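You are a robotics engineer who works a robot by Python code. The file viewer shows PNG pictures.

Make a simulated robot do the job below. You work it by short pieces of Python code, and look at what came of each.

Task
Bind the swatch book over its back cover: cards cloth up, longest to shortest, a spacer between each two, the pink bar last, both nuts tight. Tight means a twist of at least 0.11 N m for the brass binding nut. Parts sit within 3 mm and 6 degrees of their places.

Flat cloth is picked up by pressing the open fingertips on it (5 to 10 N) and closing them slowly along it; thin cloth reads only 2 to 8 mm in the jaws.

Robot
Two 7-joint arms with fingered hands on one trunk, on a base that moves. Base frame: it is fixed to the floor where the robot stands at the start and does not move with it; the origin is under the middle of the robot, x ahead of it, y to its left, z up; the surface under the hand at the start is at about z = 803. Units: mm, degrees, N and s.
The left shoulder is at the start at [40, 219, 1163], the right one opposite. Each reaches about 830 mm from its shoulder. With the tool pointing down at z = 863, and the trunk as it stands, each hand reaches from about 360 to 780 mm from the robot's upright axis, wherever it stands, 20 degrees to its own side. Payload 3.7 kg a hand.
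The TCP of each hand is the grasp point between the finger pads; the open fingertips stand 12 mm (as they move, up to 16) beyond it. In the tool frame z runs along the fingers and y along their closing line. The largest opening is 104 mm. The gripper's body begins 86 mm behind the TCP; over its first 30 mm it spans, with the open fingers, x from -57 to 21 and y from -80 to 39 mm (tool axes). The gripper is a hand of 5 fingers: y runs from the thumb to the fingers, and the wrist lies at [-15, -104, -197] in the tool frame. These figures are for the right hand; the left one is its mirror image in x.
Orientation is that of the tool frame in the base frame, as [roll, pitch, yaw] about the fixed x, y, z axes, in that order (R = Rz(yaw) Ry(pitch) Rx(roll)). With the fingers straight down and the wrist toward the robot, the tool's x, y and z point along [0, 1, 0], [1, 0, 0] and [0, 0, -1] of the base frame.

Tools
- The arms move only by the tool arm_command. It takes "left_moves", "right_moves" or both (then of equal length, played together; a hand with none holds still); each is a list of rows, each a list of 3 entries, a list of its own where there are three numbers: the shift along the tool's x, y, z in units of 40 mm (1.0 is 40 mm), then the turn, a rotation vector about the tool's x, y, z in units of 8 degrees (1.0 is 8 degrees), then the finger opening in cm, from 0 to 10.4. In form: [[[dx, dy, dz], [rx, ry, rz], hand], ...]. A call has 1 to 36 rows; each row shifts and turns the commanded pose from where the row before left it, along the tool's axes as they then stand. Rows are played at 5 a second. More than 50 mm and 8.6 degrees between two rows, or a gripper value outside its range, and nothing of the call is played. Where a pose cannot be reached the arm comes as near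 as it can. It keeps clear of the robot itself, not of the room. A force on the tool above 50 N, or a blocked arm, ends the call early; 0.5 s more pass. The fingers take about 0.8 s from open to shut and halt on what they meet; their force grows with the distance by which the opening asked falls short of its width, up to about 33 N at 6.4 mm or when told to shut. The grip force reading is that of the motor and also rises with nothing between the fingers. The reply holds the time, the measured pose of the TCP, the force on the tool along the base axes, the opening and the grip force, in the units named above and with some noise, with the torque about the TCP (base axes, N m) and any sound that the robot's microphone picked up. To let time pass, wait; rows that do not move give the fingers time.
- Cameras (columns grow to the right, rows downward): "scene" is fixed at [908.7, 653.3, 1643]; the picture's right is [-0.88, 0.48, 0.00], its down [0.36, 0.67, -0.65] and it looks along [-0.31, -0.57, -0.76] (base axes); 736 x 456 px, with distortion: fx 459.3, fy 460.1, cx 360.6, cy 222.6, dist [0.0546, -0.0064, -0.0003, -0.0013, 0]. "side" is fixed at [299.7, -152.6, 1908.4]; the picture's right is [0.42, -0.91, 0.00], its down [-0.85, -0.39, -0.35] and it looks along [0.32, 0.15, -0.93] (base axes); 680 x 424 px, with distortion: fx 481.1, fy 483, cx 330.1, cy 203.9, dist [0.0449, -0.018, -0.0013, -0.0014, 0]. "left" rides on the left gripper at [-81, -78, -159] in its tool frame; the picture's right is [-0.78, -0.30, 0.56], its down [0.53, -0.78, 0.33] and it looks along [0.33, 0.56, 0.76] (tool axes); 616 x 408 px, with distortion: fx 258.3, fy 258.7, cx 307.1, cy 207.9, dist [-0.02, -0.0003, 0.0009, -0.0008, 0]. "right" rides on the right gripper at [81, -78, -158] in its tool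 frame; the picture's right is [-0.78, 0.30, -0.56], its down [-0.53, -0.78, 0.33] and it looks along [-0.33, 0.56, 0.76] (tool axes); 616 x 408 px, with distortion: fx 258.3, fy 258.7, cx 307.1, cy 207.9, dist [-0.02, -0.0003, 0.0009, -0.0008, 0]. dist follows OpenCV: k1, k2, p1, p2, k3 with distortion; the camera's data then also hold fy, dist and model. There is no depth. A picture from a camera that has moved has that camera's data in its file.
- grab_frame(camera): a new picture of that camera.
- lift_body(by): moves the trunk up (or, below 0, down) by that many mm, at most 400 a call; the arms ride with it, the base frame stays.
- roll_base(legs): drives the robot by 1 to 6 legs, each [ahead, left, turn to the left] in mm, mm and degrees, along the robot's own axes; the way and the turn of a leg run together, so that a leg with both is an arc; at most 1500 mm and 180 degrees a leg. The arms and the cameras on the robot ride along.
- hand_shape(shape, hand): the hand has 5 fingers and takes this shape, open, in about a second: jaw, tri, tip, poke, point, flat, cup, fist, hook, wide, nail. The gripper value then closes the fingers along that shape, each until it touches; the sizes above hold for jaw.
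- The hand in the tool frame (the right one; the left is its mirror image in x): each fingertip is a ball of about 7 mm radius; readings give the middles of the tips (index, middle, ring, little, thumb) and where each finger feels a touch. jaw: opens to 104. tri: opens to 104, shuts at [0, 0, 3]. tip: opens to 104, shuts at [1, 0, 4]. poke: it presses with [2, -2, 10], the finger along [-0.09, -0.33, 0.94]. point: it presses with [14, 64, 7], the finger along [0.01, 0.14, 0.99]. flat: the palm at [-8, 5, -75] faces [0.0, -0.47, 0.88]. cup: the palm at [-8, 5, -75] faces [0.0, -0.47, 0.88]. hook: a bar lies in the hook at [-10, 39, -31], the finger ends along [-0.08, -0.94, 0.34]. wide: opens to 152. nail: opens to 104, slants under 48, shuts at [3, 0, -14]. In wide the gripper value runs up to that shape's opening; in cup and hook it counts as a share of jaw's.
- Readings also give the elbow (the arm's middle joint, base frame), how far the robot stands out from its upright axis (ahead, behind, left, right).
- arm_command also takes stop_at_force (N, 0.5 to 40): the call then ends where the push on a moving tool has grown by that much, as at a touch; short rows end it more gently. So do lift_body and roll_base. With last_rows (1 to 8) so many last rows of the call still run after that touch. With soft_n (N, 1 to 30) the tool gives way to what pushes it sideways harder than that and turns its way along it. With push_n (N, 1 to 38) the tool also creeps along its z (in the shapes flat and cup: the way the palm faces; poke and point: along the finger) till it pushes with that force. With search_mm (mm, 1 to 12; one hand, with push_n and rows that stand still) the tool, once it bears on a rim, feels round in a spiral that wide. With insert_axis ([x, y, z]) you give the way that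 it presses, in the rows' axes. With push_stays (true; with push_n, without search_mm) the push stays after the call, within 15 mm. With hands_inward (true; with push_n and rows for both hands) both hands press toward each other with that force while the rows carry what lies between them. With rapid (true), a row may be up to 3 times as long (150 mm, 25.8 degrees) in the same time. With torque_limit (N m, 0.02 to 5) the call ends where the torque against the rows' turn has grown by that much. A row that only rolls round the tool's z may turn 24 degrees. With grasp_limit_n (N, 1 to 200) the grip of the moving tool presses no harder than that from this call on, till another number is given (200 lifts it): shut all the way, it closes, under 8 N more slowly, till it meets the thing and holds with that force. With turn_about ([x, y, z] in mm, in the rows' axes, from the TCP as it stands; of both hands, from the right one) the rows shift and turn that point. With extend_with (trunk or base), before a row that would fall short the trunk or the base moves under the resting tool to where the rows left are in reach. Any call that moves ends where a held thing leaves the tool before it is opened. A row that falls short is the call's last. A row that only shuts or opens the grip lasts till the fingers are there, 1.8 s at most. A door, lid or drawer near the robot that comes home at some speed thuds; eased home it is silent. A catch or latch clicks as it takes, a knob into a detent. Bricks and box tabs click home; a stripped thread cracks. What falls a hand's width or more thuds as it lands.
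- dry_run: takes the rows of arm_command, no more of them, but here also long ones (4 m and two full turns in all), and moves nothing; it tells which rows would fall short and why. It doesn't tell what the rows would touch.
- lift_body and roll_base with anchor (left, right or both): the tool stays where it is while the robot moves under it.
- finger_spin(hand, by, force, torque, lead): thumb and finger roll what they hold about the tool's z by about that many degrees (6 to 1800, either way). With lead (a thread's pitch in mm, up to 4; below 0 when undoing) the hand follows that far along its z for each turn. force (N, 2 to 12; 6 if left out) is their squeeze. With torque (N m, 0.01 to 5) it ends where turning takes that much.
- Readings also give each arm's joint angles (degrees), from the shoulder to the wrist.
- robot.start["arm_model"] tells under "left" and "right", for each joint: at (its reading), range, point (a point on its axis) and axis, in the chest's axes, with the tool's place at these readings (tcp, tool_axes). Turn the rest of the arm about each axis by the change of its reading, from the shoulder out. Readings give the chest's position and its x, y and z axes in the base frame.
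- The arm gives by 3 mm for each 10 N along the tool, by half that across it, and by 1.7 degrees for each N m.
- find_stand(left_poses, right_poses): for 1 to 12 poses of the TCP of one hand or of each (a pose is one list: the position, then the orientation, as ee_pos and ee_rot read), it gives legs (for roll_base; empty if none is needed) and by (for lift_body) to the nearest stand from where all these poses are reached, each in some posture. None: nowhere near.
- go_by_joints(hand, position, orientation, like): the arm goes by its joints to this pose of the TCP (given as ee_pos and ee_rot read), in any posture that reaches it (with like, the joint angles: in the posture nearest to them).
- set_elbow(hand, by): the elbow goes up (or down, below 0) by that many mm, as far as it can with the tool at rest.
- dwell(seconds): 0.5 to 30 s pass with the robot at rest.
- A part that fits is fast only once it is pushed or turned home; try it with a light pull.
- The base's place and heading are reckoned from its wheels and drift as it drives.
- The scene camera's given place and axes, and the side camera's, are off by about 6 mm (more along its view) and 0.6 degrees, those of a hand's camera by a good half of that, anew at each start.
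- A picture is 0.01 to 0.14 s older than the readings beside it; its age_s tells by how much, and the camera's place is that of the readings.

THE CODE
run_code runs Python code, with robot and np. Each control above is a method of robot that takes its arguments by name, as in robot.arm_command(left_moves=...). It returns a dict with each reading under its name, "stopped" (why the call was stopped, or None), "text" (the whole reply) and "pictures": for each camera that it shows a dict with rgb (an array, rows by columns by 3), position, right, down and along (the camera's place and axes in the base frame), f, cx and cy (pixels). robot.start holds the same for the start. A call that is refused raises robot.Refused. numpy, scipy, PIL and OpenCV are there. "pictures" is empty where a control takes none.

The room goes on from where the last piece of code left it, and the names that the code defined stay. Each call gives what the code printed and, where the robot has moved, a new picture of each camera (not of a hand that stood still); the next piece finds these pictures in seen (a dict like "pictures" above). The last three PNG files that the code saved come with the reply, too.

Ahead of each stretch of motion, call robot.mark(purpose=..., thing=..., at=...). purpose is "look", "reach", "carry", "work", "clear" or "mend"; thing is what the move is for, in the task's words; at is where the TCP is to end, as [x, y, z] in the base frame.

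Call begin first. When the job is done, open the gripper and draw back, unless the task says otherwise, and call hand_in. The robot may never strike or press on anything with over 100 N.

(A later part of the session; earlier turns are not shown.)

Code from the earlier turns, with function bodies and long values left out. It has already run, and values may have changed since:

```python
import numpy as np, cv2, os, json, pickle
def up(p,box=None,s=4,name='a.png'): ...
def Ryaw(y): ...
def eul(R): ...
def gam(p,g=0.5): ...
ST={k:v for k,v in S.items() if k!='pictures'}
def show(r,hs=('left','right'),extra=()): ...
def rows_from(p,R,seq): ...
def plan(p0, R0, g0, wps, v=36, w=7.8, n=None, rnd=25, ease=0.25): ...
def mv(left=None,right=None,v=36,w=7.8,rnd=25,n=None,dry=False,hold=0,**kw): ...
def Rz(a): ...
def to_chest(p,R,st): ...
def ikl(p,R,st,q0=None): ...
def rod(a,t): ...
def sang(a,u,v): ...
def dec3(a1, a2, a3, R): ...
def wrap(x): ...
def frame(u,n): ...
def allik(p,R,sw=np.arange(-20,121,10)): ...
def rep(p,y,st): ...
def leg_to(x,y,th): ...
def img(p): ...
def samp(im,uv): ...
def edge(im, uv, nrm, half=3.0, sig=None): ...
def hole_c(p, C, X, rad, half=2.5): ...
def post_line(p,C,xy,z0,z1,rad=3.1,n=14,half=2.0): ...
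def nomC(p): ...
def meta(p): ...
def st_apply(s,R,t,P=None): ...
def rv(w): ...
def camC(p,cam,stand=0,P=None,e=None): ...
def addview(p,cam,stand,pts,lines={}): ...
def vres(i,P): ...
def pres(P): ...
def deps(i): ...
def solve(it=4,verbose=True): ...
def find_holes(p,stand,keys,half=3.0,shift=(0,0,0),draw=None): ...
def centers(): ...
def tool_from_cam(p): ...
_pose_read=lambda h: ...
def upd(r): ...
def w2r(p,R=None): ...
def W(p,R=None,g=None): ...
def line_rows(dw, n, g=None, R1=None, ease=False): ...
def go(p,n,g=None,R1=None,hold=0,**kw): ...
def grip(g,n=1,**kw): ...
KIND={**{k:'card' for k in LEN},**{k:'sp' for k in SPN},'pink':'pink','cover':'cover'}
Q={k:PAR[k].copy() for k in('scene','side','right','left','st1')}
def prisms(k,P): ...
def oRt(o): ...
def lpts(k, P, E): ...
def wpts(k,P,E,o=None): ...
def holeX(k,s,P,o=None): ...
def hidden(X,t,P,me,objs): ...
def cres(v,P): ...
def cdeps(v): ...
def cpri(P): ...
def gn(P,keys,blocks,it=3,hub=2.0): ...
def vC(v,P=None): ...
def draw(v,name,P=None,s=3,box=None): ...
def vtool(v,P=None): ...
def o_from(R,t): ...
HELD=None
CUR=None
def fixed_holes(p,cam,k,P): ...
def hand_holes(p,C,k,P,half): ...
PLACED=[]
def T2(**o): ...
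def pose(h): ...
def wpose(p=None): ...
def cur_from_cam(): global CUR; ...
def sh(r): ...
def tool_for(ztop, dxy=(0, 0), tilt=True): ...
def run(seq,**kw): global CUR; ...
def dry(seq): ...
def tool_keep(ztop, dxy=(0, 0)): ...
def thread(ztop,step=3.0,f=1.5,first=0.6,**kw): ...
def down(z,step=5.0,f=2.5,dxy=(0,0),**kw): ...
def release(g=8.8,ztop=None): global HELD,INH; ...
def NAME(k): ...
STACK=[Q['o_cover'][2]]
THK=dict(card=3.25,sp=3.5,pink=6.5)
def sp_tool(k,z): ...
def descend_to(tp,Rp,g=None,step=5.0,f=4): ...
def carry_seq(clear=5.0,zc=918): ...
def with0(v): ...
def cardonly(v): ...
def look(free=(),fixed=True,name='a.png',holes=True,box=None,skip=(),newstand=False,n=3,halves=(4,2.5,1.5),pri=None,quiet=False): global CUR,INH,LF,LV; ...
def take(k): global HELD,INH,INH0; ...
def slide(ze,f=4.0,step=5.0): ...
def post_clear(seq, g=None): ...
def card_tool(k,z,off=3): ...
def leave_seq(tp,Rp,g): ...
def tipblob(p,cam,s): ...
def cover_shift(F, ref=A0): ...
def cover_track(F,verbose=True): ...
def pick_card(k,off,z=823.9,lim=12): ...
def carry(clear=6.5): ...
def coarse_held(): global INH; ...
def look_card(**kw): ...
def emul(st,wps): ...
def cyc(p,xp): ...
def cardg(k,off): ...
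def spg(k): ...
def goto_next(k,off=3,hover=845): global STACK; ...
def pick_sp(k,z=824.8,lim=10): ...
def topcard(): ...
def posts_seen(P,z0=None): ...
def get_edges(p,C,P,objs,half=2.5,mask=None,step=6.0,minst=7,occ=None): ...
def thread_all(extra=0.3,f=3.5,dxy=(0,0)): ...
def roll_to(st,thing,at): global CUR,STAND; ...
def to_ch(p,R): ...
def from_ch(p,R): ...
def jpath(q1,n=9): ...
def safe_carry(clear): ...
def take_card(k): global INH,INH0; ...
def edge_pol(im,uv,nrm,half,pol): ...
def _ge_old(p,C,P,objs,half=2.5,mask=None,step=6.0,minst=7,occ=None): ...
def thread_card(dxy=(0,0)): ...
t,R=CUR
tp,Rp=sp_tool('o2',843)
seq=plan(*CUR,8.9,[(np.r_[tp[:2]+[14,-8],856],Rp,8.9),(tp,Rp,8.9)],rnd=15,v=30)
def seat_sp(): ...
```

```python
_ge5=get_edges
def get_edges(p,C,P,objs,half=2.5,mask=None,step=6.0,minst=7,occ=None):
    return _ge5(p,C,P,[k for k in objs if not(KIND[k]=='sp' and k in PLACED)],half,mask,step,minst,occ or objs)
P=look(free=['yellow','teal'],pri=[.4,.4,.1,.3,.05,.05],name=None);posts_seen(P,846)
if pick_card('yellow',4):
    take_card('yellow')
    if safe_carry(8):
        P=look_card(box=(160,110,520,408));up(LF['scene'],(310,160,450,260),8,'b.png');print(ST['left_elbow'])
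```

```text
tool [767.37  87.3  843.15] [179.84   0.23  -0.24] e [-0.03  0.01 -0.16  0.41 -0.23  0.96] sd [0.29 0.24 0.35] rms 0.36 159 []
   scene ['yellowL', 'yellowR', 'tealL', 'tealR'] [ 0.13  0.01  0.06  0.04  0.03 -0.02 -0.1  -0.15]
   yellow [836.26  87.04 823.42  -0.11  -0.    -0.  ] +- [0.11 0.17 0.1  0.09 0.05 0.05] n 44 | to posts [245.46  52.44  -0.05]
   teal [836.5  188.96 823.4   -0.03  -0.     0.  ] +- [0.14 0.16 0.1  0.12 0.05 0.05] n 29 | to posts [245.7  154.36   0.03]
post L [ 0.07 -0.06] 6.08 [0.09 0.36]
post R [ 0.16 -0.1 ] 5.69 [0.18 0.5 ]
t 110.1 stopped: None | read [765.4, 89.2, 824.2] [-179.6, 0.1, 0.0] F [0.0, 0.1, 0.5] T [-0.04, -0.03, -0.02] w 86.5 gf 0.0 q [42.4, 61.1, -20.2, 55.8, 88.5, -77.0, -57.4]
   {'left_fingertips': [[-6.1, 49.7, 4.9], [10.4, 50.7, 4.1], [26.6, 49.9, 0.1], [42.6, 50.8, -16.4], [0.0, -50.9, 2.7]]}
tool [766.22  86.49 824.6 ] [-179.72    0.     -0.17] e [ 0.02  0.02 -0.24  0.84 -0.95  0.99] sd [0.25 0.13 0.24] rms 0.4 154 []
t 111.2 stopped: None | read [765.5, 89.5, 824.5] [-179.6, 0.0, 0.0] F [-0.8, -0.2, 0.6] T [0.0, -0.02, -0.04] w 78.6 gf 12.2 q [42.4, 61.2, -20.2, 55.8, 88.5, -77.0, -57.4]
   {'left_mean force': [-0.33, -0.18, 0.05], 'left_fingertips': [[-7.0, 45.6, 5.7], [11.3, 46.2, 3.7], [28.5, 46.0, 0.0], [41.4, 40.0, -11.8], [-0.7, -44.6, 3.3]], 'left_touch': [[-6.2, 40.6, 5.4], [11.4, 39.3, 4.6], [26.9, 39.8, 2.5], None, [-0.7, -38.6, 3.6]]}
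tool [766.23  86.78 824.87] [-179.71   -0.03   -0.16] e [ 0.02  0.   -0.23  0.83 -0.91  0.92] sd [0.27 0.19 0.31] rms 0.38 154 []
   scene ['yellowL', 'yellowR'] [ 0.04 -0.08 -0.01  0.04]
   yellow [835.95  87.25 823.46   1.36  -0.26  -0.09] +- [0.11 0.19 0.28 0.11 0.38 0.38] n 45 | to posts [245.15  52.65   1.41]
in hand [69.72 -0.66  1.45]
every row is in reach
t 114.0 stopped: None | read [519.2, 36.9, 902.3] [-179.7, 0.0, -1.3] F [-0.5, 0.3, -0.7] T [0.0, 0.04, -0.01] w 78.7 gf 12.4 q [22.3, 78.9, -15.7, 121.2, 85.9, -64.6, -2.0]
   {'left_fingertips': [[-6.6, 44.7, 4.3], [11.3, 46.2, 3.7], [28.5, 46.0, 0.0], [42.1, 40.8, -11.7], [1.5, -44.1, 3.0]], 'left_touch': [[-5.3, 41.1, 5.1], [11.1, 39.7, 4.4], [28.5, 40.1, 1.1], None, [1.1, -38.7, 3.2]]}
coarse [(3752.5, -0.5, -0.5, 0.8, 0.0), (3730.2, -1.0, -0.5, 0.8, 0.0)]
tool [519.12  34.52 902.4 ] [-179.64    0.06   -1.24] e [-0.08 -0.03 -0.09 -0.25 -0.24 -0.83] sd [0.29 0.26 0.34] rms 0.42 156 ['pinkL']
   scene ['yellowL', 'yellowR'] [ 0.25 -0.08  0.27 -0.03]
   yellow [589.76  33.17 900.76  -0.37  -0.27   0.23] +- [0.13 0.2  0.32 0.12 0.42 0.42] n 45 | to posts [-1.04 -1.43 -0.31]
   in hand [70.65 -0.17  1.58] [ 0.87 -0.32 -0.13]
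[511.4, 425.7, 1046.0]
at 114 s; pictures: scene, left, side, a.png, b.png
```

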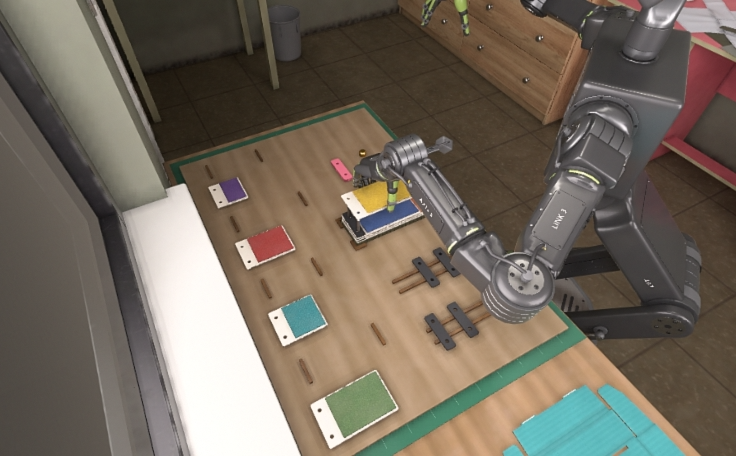

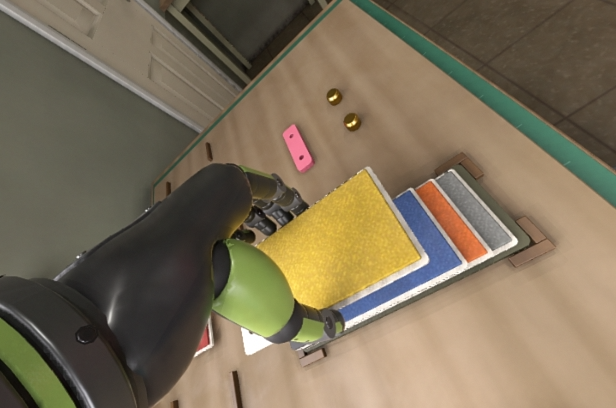

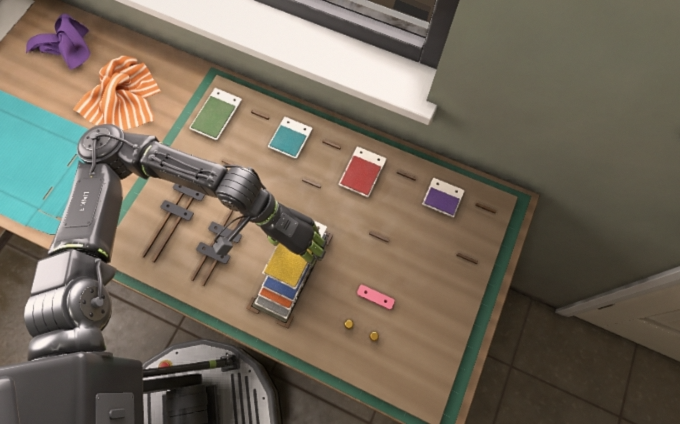

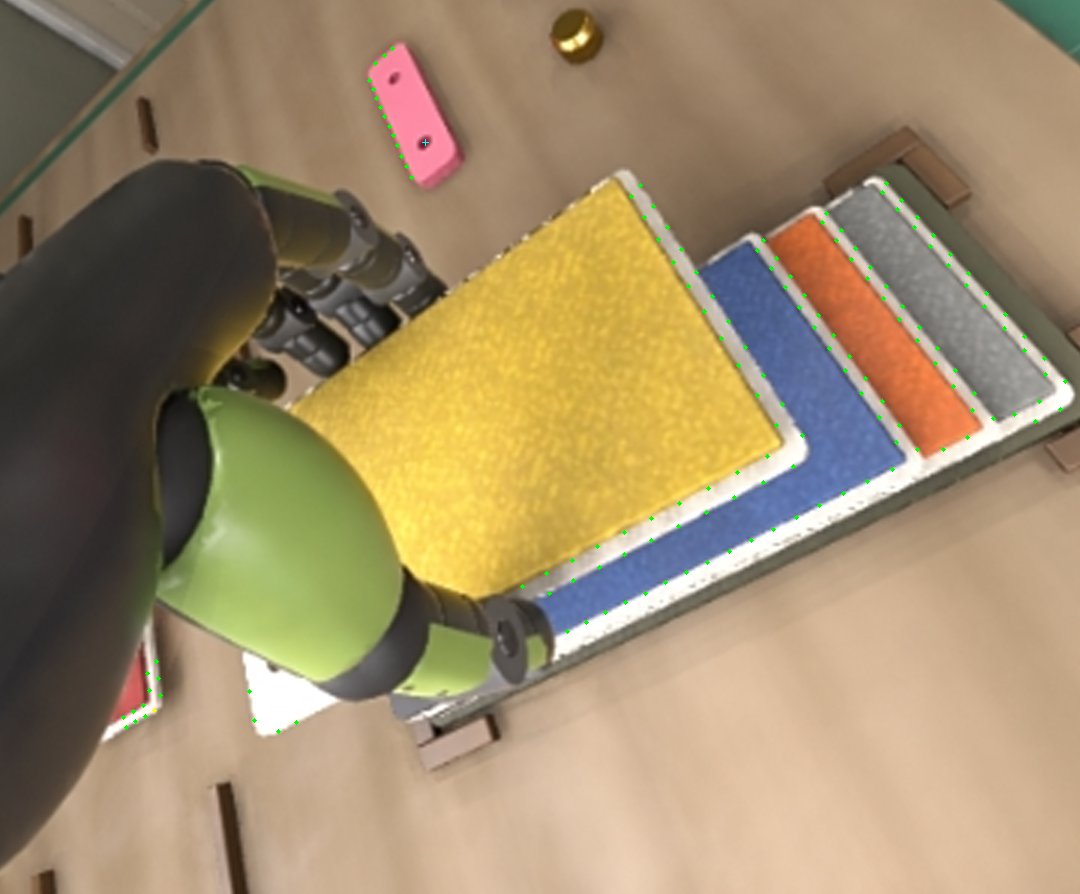

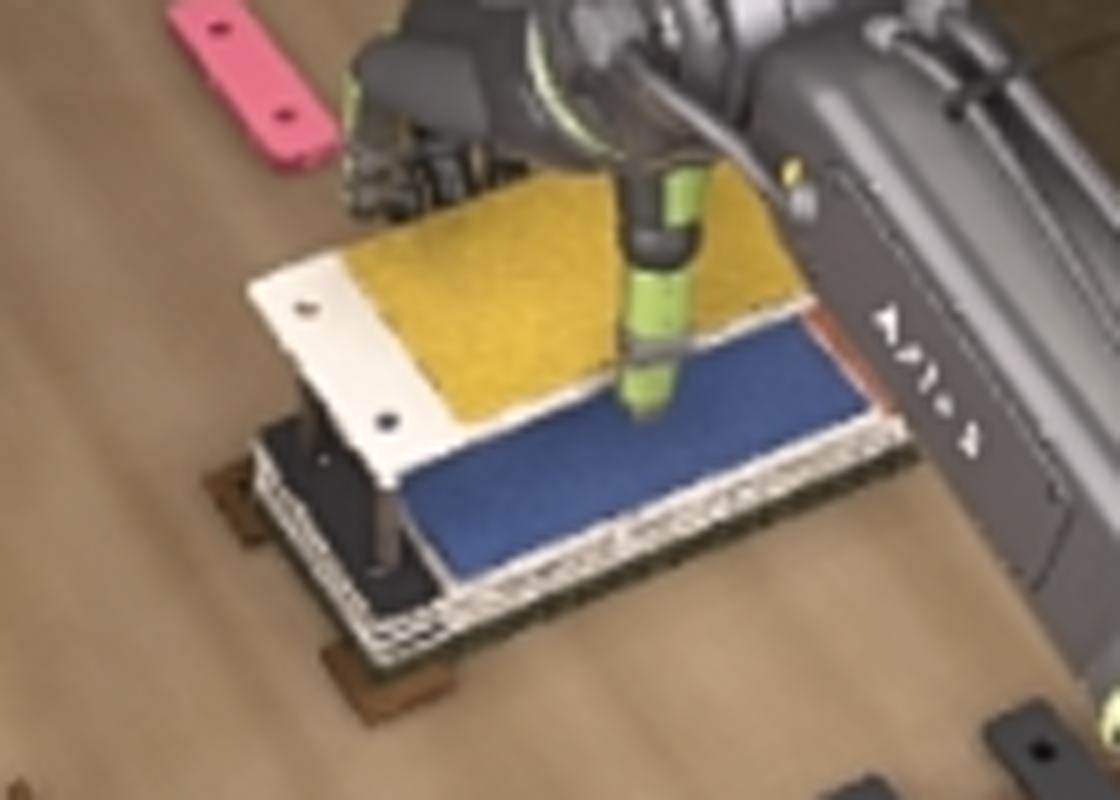

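```python
Q['o_cover'][:2]=[590.85,34.55]
if thread_card((-0.2,0.1)):
    gap=Q['o_yellow'][2]-STACK[-1]-3.2;print('gap',gap,ST['left_elbow'])
    if abs(gap)<1.6 and goto_next('i1'):
        P=look(name='c.png',box=(130,0,460,408));up(LF['scene'],(310,160,450,260),8,'b.png');print(ST['left_elbow'])
```

```text
t 115.9 stopped: None | read [519.5, 38.2, 883.3] [-179.8, -0.2, -0.9] F [-0.7, 0.6, -0.1] T [-0.02, -0.01, 0.01] w 78.0 gf 11.7 q [18.7, 79.5, -16.3, 121.0, 84.1, -60.6, -2.5]
   {'left_fingertips': [[-6.6, 45.0, 4.2], [11.3, 46.2, 3.7], [28.5, 46.0, 0.0], [41.3, 38.6, -11.9], [-0.1, -44.7, 2.7]], 'left_touch': [[-6.2, 40.9, 3.9], [10.9, 39.9, 3.9], [28.5, 40.0, 2.2], None, [0.1, -39.2, 2.4]]}
coarse [(3740.8, -1.0, -0.5, 0.8, 0.0), (3733.0, -0.5, -1.0, 0.8, 0.0)]
tool [520.92  35.17 883.04] [-179.84   -0.18   -0.88] e [-0.12 -0.03  0.01 -1.61  0.45  0.61] sd [0.36 0.27 0.41] rms 0.35 143 ['pinkL']
   yellow [591.3   34.48 881.67   0.07  -0.2   -0.08] +- [0.14 0.22 0.59 0.12 0.43 0.54] n 45 | to posts [ 0.45 -0.07  0.12]
   in hand [70.37 -0.39  1.6 ] [ 0.94 -0.02 -0.24]
t 117.9 stopped: None | read [519.4, 36.7, 845.6] [-179.8, -0.2, -0.9] F [-0.3, 0.7, 0.8] T [-0.08, -0.04, -0.02] w 78.3 gf 12.1 q [14.1, 78.4, -18.4, 120.1, 80.0, -55.4, -3.3]
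   {'left_fingertips': [[-3.7, 45.1, 3.7], [11.3, 46.2, 3.7], [27.5, 45.0, -0.4], [41.6, 39.2, -11.8], [0.8, -45.3, 2.9]], 'left_touch': [[-4.6, 40.8, 3.4], [10.7, 40.1, 4.1], [26.9, 39.8, 2.8], None, [1.0, -39.6, 3.7]]}
coarse [(3619.5, -0.5, -0.5, 0.0, 1.0), (3614.7, 0.0, -0.5, 0.0, 1.0)]
tool [520.39  35.05 845.45] [-179.81   -0.09   -0.89] e [-0.03  0.04 -0.01 -0.18 -0.24 -0.42] sd [0.2  0.23 0.35] rms 0.44 122 ['pinkL']
   yellow [591.06  34.16 844.31   0.03  -0.4   -0.24] +- [0.14 0.23 0.54 0.15 0.49 0.55] n 29 | to posts [ 0.21 -0.39  0.09]
   in hand [70.67 -0.2   1.27] [ 0.92 -0.3  -0.43]
expected top 844.2
gap 0.10514512998570336 [505.0, 434.5, 1038.9]
post clearance 28.1 every row is in reach
expected top 844.2 seen 844.31
t 119.2 stopped: None | read [519.6, 36.8, 845.7] [-179.8, -0.2, -0.9] F [-0.3, 0.4, 0.0] T [-0.01, -0.04, -0.01] w 89.3 gf 0.1 q [14.1, 78.4, -18.4, 120.1, 80.1, -55.4, -3.3]
   {'left_mean force': [-0.03, 0.16, 0.1], 'left_fingertips': [[-6.1, 51.0, 3.3], [11.2, 50.3, 4.1], [28.6, 51.7, 0.4], [43.2, 51.9, -15.6], [-1.0, -52.2, 2.3]]}
t 122.2 stopped: None | read [454.1, 219.7, 844.5] [179.9, -0.1, -0.6] F [-0.1, -0.4, 1.0] T [0.0, 0.04, -0.01] w 90.0 gf 0.2 q [45.6, 126.7, -81.8, 140.1, 117.7, -19.5, -46.6]
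   {'left_fingertips': [[-6.1, 51.0, 3.3], [11.2, 52.1, 3.9], [27.7, 51.8, -1.1], [43.4, 51.0, -15.4], [0.2, -52.9, 2.4]]}
tool [456.18 217.42 843.69] [179.82  -0.11  -0.55] e [-0.04 -0.06 -0.15  1.02  1.59 -0.11] sd [0.28 0.24 0.49] rms 0.49 86 []
[379.0, 537.5, 1224.9]
at 122 s; pictures: scene, left, side, a.png, c.png, b.png
```

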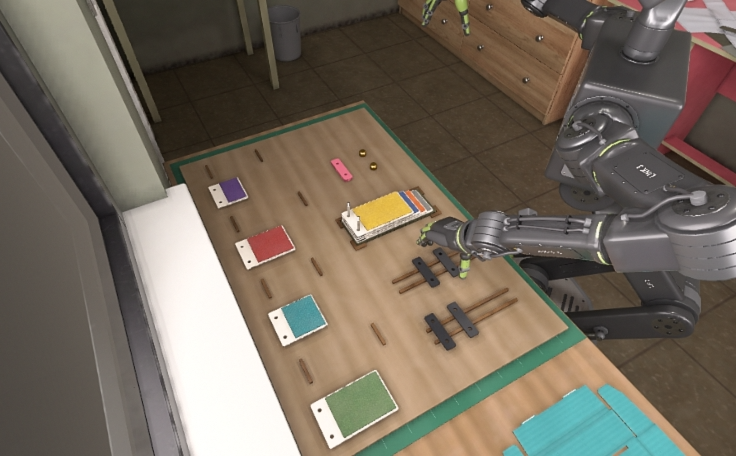

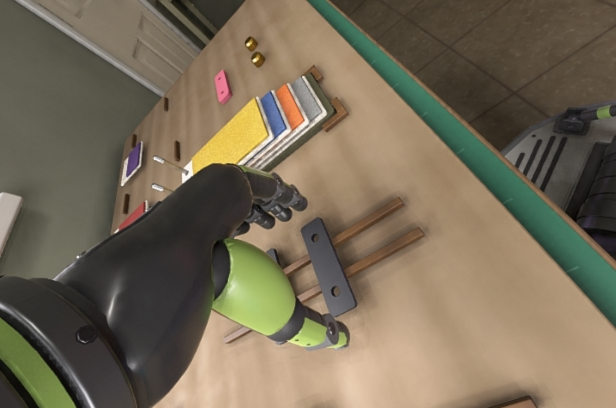

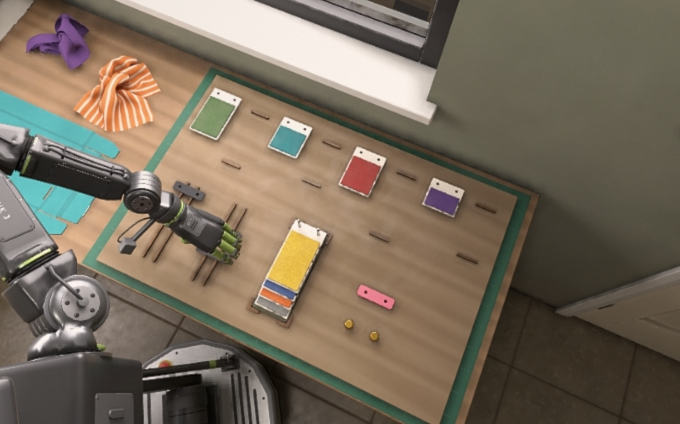

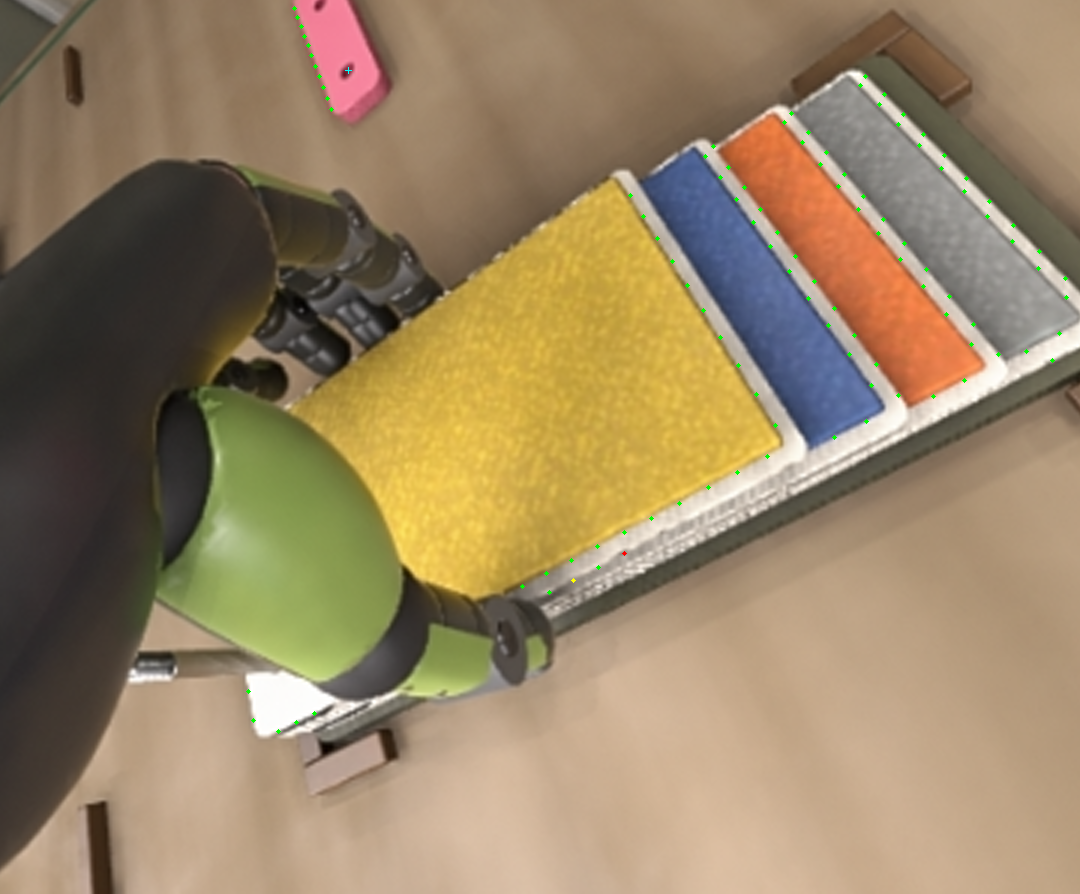

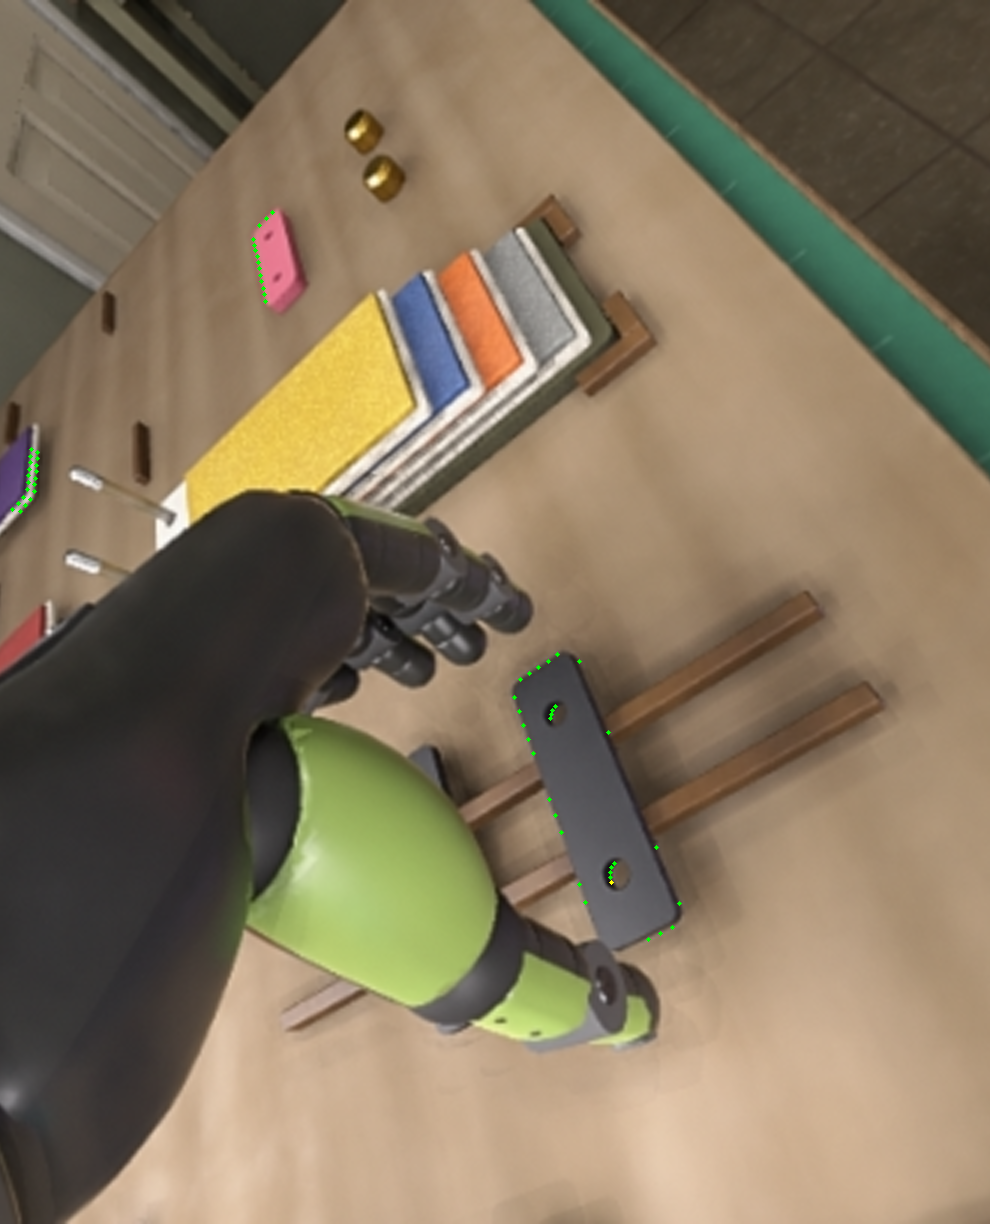

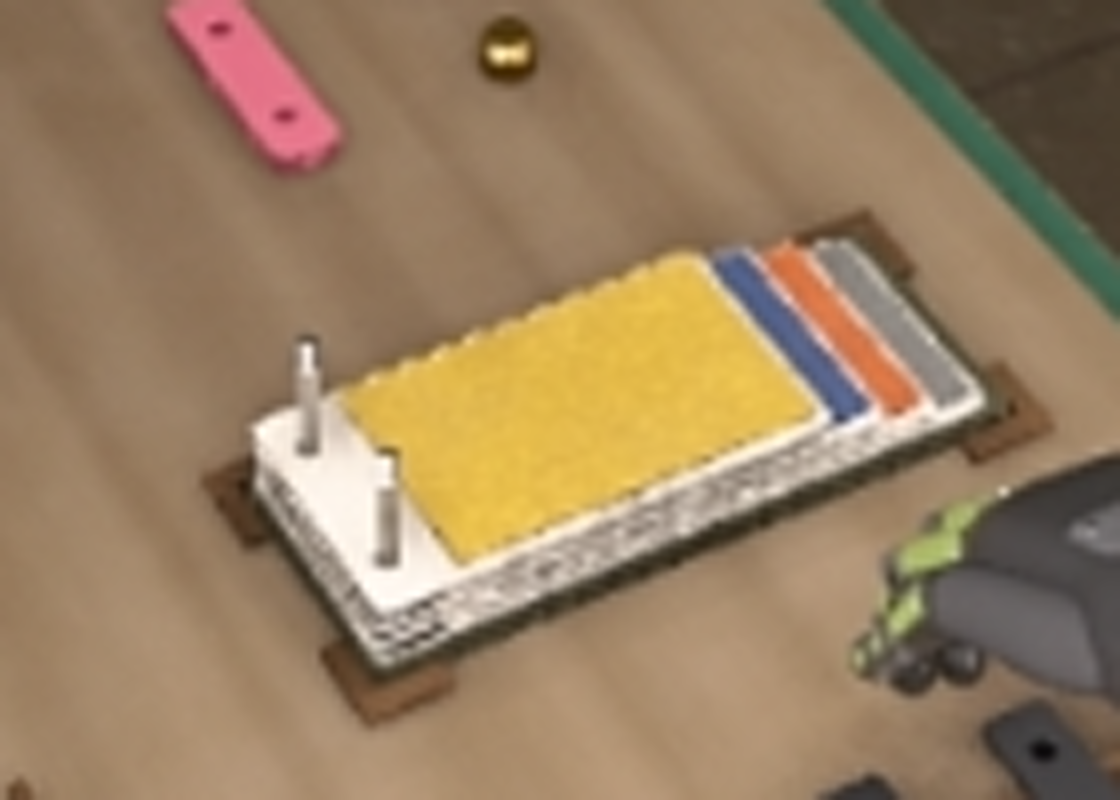

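```python
if pick_sp('i1') and safe_carry(5):
    P=look(free=[topcard()],box=(160,110,560,408)); posts_seen(P)
```

```text
t 123.7 stopped: None | read [452.3, 218.0, 826.8] [179.8, 0.0, 0.0] F [-0.4, 0.3, 0.0] T [0.02, 0.0, -0.03] w 90.0 gf 0.0 q [41.2, 123.9, -83.0, 139.9, 113.3, -13.9, -44.0]
   {'left_fingertips': [[-6.1, 51.0, 3.3], [11.2, 52.1, 3.9], [27.7, 51.8, -1.1], [43.4, 51.0, -15.4], [0.2, -52.9, 2.4]]}
tool [452.68 215.15 825.63] [179.84  -0.    -0.08] e [ 0.08  0.01 -0.13  0.35 -0.48 -0.2 ] sd [0.29 0.26 0.53] rms 0.45 101 []
t 124.9 stopped: None | read [452.6, 218.2, 826.9] [179.8, 0.0, 0.0] F [0.1, -0.6, 0.4] T [-0.02, -0.03, 0.01] w 80.3 gf 9.4 q [41.4, 124.0, -83.0, 139.8, 113.4, -14.0, -44.0]
   {'left_mean force': [0.26, -0.09, -0.02], 'left_fingertips': [[-6.2, 46.1, 4.5], [11.2, 45.9, 4.6], [26.2, 40.3, 0.1], [42.4, 40.4, -11.9], [-0.3, -44.5, 5.0]], 'left_touch': [[-5.3, 40.6, 4.4], [9.9, 41.1, 3.9], None, None, [0.4, -39.0, 4.3]]}
tool [452.84 215.78 825.49] [179.81  -0.01  -0.  ] e [ 0.05  0.01 -0.09  0.1  -0.11 -0.48] sd [0.58 0.37 0.56] rms 0.41 100 []
   i1 [455.5  215.19 823.98  -0.1    0.01  -0.01] +- [0.51 0.37 0.2  0.27 0.3  0.19] n 22 | to posts [-135.35  180.64   -0.04]
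in hand [2.66 0.58 1.51]
every row is in reach
t 128.4 stopped: None | read [588.1, 39.2, 900.5] [-179.9, 0.2, 0.3] F [0.4, -0.4, 0.3] T [0.0, -0.01, 0.0] w 78.7 gf 9.9 q [27.8, 76.7, -18.9, 107.1, 90.1, -66.5, -14.0]
   {'left_fingertips': [[-6.2, 46.1, 4.5], [11.2, 45.9, 4.6], [26.2, 40.3, 0.1], [42.5, 41.2, -12.1], [-0.3, -44.5, 5.0]], 'left_touch': [[-6.2, 40.7, 4.2], [10.1, 40.8, 4.2], None, None, [0.0, -38.7, 3.7]]}
tool [588.03  35.64 899.48] [-179.81    0.19    0.29] e [-0.03  0.02 -0.01 -1.35 -0.5   0.11] sd [0.4  0.27 0.3 ] rms 0.53 201 ['pinkL']
   yellow [591.08  34.82 845.26  -0.01  -0.     0.  ] +- [0.13 0.18 0.34 0.09 0.05 0.05] n 50 | to posts [0.23 0.27 0.04]
   i1 [590.7   34.18 898.03   0.17   0.85   0.65] +- [0.24 0.23 0.42 0.24 0.67 0.31] n 56 | to posts [-0.15 -0.37  0.23]
   in hand [2.67 1.48 1.44] [-0.12  0.66  0.46]
post L [-0.07 -0.12] 5.46 [0.52 0.17]
post R [-0.2  -0.17] 5.59 [0.69 0.09]
at 128 s; pictures: scene, left, side, a.png
```

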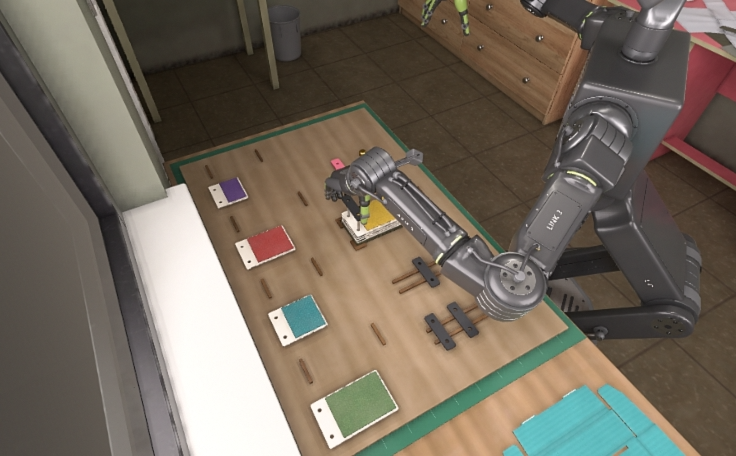

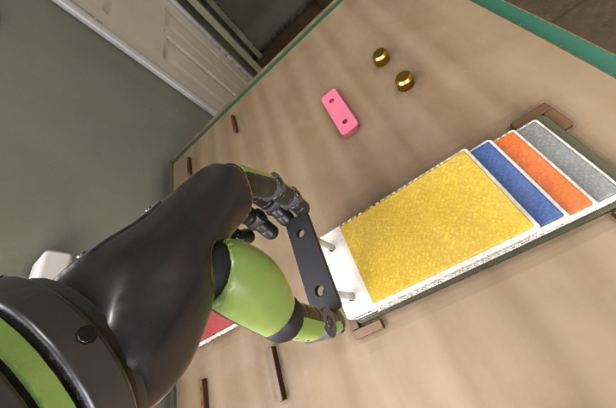

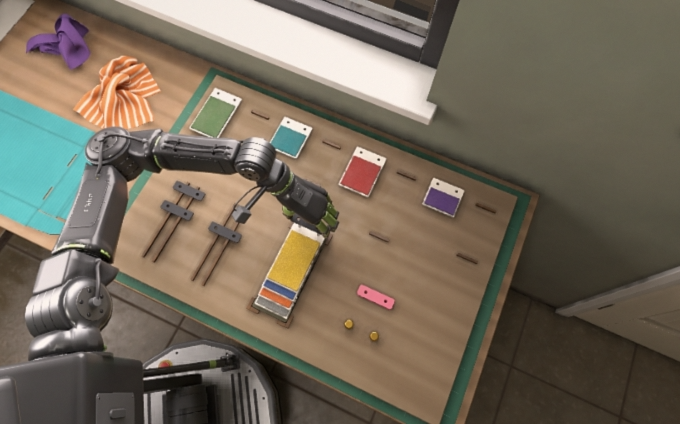

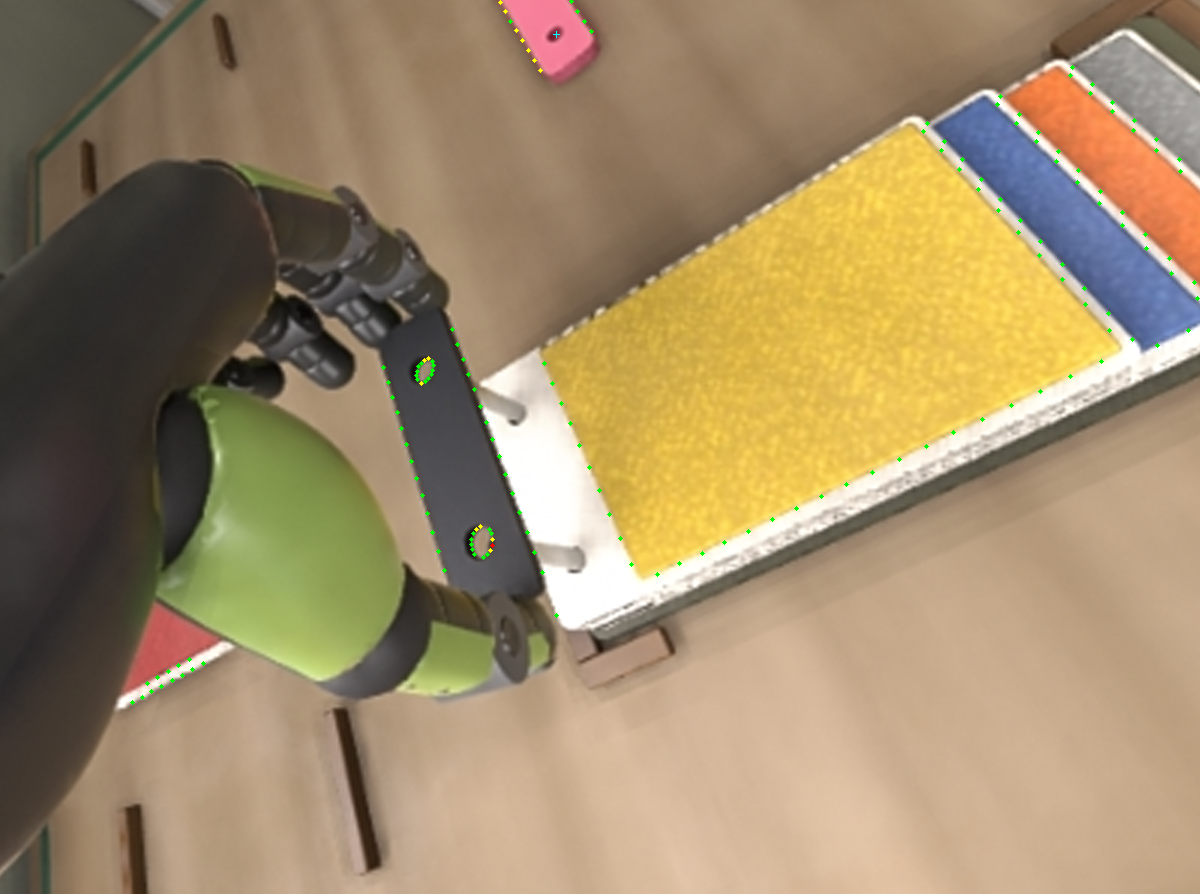

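```python
if seat_sp() and goto_next('green',13): P=look(free=['green'])
```

```text
t 131.1 stopped: None | read [587.7, 38.0, 850.3] [-179.9, 0.3, 0.3] F [0.1, 0.0, 0.8] T [-0.01, -0.01, 0.02] w 78.2 gf 9.8 q [21.3, 75.9, -20.5, 106.1, 87.6, -59.2, -16.2]
   {'left_fingertips': [[-6.2, 46.1, 4.5], [11.2, 45.9, 4.6], [26.2, 40.3, 0.1], [42.5, 41.2, -12.1], [-0.3, -44.5, 5.0]], 'left_touch': [[-6.0, 41.4, 4.0], [9.4, 41.0, 4.4], None, None, [0.0, -38.4, 3.6]]}
tool [587.54  35.47 849.14] [-179.92    0.28    0.34] e [-0.07  0.05 -0.03 -2.37  0.58  0.04] sd [0.16 0.13 0.2 ] rms 0.54 142 ['pinkL', 'pinkR']
   i1 [590.37  34.91 847.62   0.2    0.29   0.25] +- [0.28 2.   0.39 0.48 1.   0.35] n 11 | to posts [-0.48  0.36  0.26]
   in hand [2.84 0.58 1.5 ] [-0.14  0.01  0.18]
gap 0.02 elbow [508.7, 418.9, 1028.4]
post clearance 13.8 every row is in reach
expected top 847.6 seen 847.62
t 132.1 stopped: None | read [587.8, 38.2, 850.0] [-179.9, 0.3, 0.3] F [1.0, 1.8, 0.4] T [0.02, 0.03, -0.01] w 88.6 gf 0.0 q [21.2, 75.9, -20.5, 106.1, 87.6, -59.1, -16.2]
   {'left_mean force': [0.08, -0.3, 0.28], 'left_fingertips': [[-6.9, 50.3, 4.6], [11.0, 50.7, 3.9], [27.4, 50.6, -1.0], [42.6, 49.6, -16.1], [-0.1, -51.4, 2.4]]}
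t 136.1 stopped: None | read [767.1, 395.4, 845.5] [179.9, -0.1, -0.4] F [-0.5, 0.1, -0.6] T [-0.01, 0.04, 0.01] w 86.7 gf 0.0 q [35.8, 93.7, -63.5, 37.4, 151.7, -81.1, -101.6]
   {'left_fingertips': [[-6.8, 50.0, 4.1], [10.9, 49.6, 4.2], [27.4, 50.6, -1.0], [42.0, 47.2, -14.5], [-0.2, -50.0, 3.1]]}
tool [769.54 392.45 846.12] [-179.87   -0.15   -0.46] e [ 0.06  0.05 -0.1   0.43 -0.07  1.19] sd [0.29 0.16 0.17] rms 0.52 221 []
   scene ['greenL', 'greenR'] [ 0.32 -0.03  0.42  0.04]
   green [835.97 393.92 823.39  -0.06  -0.02  -0.01] +- [0.14 0.16 0.15 0.1  0.1  0.1 ] n 39 | to posts [245.12 359.37  -0.  ]
at 136 s; pictures: scene, left, side, a.png
```

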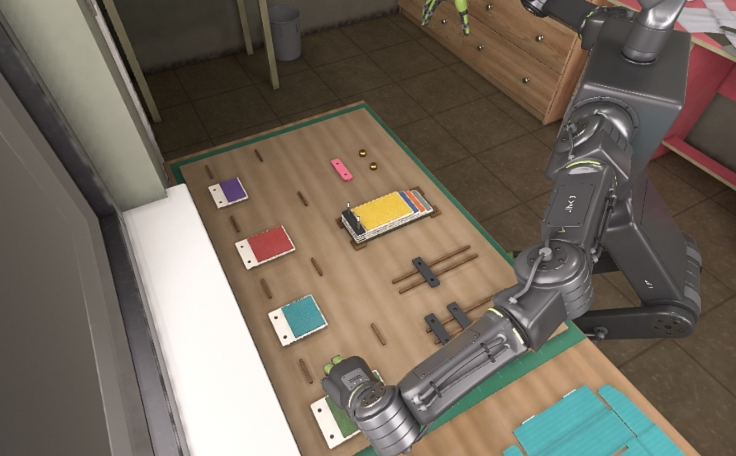

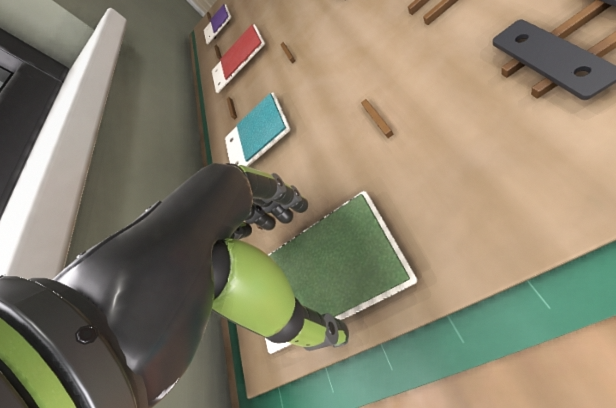

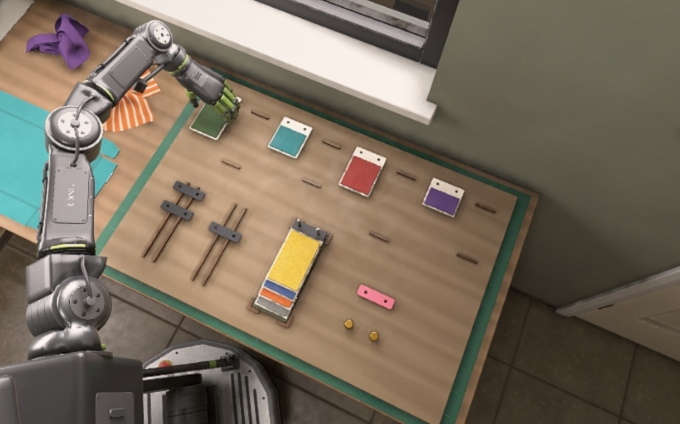

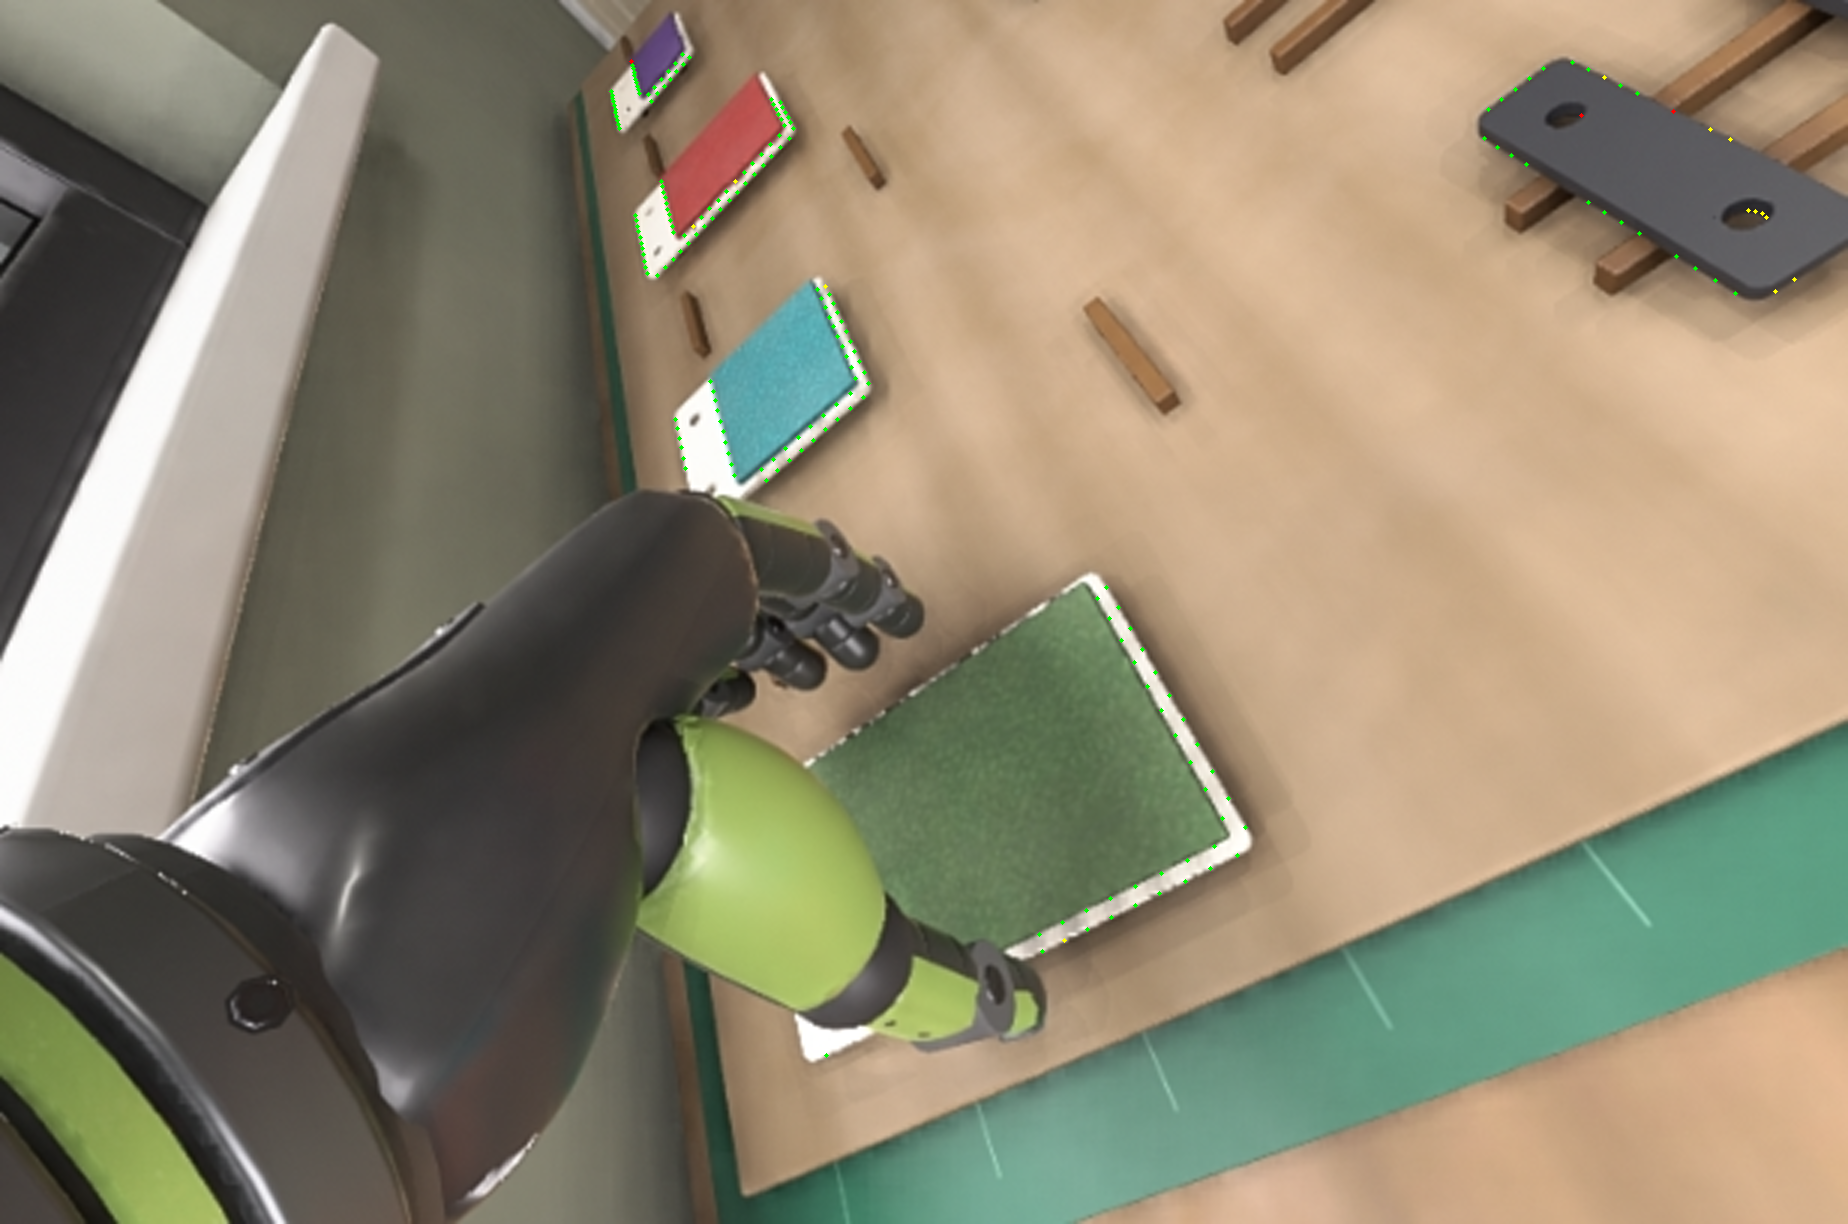

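```python
if pick_card('green',13):
    take_card('green')
    if safe_carry(8): P=look_card(box=(160,110,520,408))
```

```text
t 137.5 stopped: None | read [763.9, 396.2, 824.4] [-180.0, 0.0, 0.1] F [0.7, 0.4, 2.0] T [-0.05, -0.05, -0.01] w 86.6 gf 0.0 q [34.0, 93.0, -67.5, 37.7, 156.8, -78.3, -104.1]
   {'left_fingertips': [[-6.8, 50.0, 4.1], [10.9, 49.6, 4.2], [27.4, 50.6, -1.0], [42.0, 47.2, -14.5], [-0.2, -50.0, 3.1]], 'left_touch': [None, [7.9, 51.5, 11.9], None, None, None]}
tool [766.47 393.87 824.44] [-179.87   -0.03    0.09] e [ 0.06  0.13 -0.16  1.65  0.19  1.36] sd [0.17 0.09 0.11] rms 0.52 232 ['tealL']
t 138.4 stopped: None | read [763.8, 396.0, 824.3] [-180.0, 0.0, 0.1] F [0.0, -0.3, 1.3] T [-0.02, -0.02, -0.05] w 79.2 gf 12.5 q [34.0, 93.0, -67.5, 37.7, 156.9, -78.3, -104.2]
   {'left_mean force': [-0.07, -0.38, 0.57], 'left_fingertips': [[-5.9, 45.9, 3.5], [10.9, 46.0, 3.6], [28.1, 44.0, 0.0], [42.6, 43.9, -13.2], [-1.3, -45.3, 2.7]], 'left_touch': [[-6.5, 41.5, 4.2], [10.3, 41.8, 5.6], [26.2, 39.7, 0.5], None, [0.3, -38.8, 2.9]]}
tool [766.37 393.5  824.25] [-179.93   -0.06    0.08] e [ 0.03  0.11 -0.15  1.57 -0.01  1.15] sd [0.27 0.16 0.15] rms 0.53 234 []
   scene ['greenL', 'greenR'] [ 0.09 -0.22  0.09  0.15]
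   green [835.88 394.68 823.46   1.86  -0.41  -0.16] +- [0.14 0.17 0.3  0.11 0.34 0.38] n 40 | to posts [245.03 360.13   1.91]
in hand [69.51 -1.09  0.87]
every row is in reach
t 143.2 stopped: None | read [519.4, 37.8, 903.3] [179.8, -0.2, -1.8] F [0.0, -0.4, -1.0] T [-0.01, 0.0, -0.01] w 78.4 gf 11.9 q [-16.5, 104.9, 7.7, 120.9, 101.2, -37.8, -5.7]
   {'left_fingertips': [[-6.2, 45.9, 4.8], [10.9, 46.0, 3.6], [27.1, 44.6, 0.0], [42.8, 42.8, -12.9], [0.0, -44.0, 3.1]], 'left_touch': [[-5.9, 40.9, 4.9], [10.8, 40.9, 4.2], [27.3, 40.6, 2.7], None, [-0.9, -38.8, 3.0]]}
coarse [(3505.4, 1.5, 0.5, 0.0, 0.0), (3492.9, 2.0, 0.0, 0.0, 0.0)]
tool [520.8   35.36 902.36] [179.82  -0.14  -1.83] e [-0.11  0.04 -0.07  0.54  0.1   0.03] sd [0.25 0.25 0.29] rms 0.45 173 ['pinkL']
   scene ['greenL', 'greenR'] [ 0.01 -0.14  0.07  0.05]
   green [590.56  33.88 898.41  -0.12   2.62  -0.05] +- [0.16 0.21 0.31 0.12 0.33 0.38] n 39 | to posts [-0.29 -0.67 -0.06]
   in hand [69.77 -0.76  4.13] [1.72 2.76 0.14]
at 143 s; pictures: scene, left, side, a.png
```

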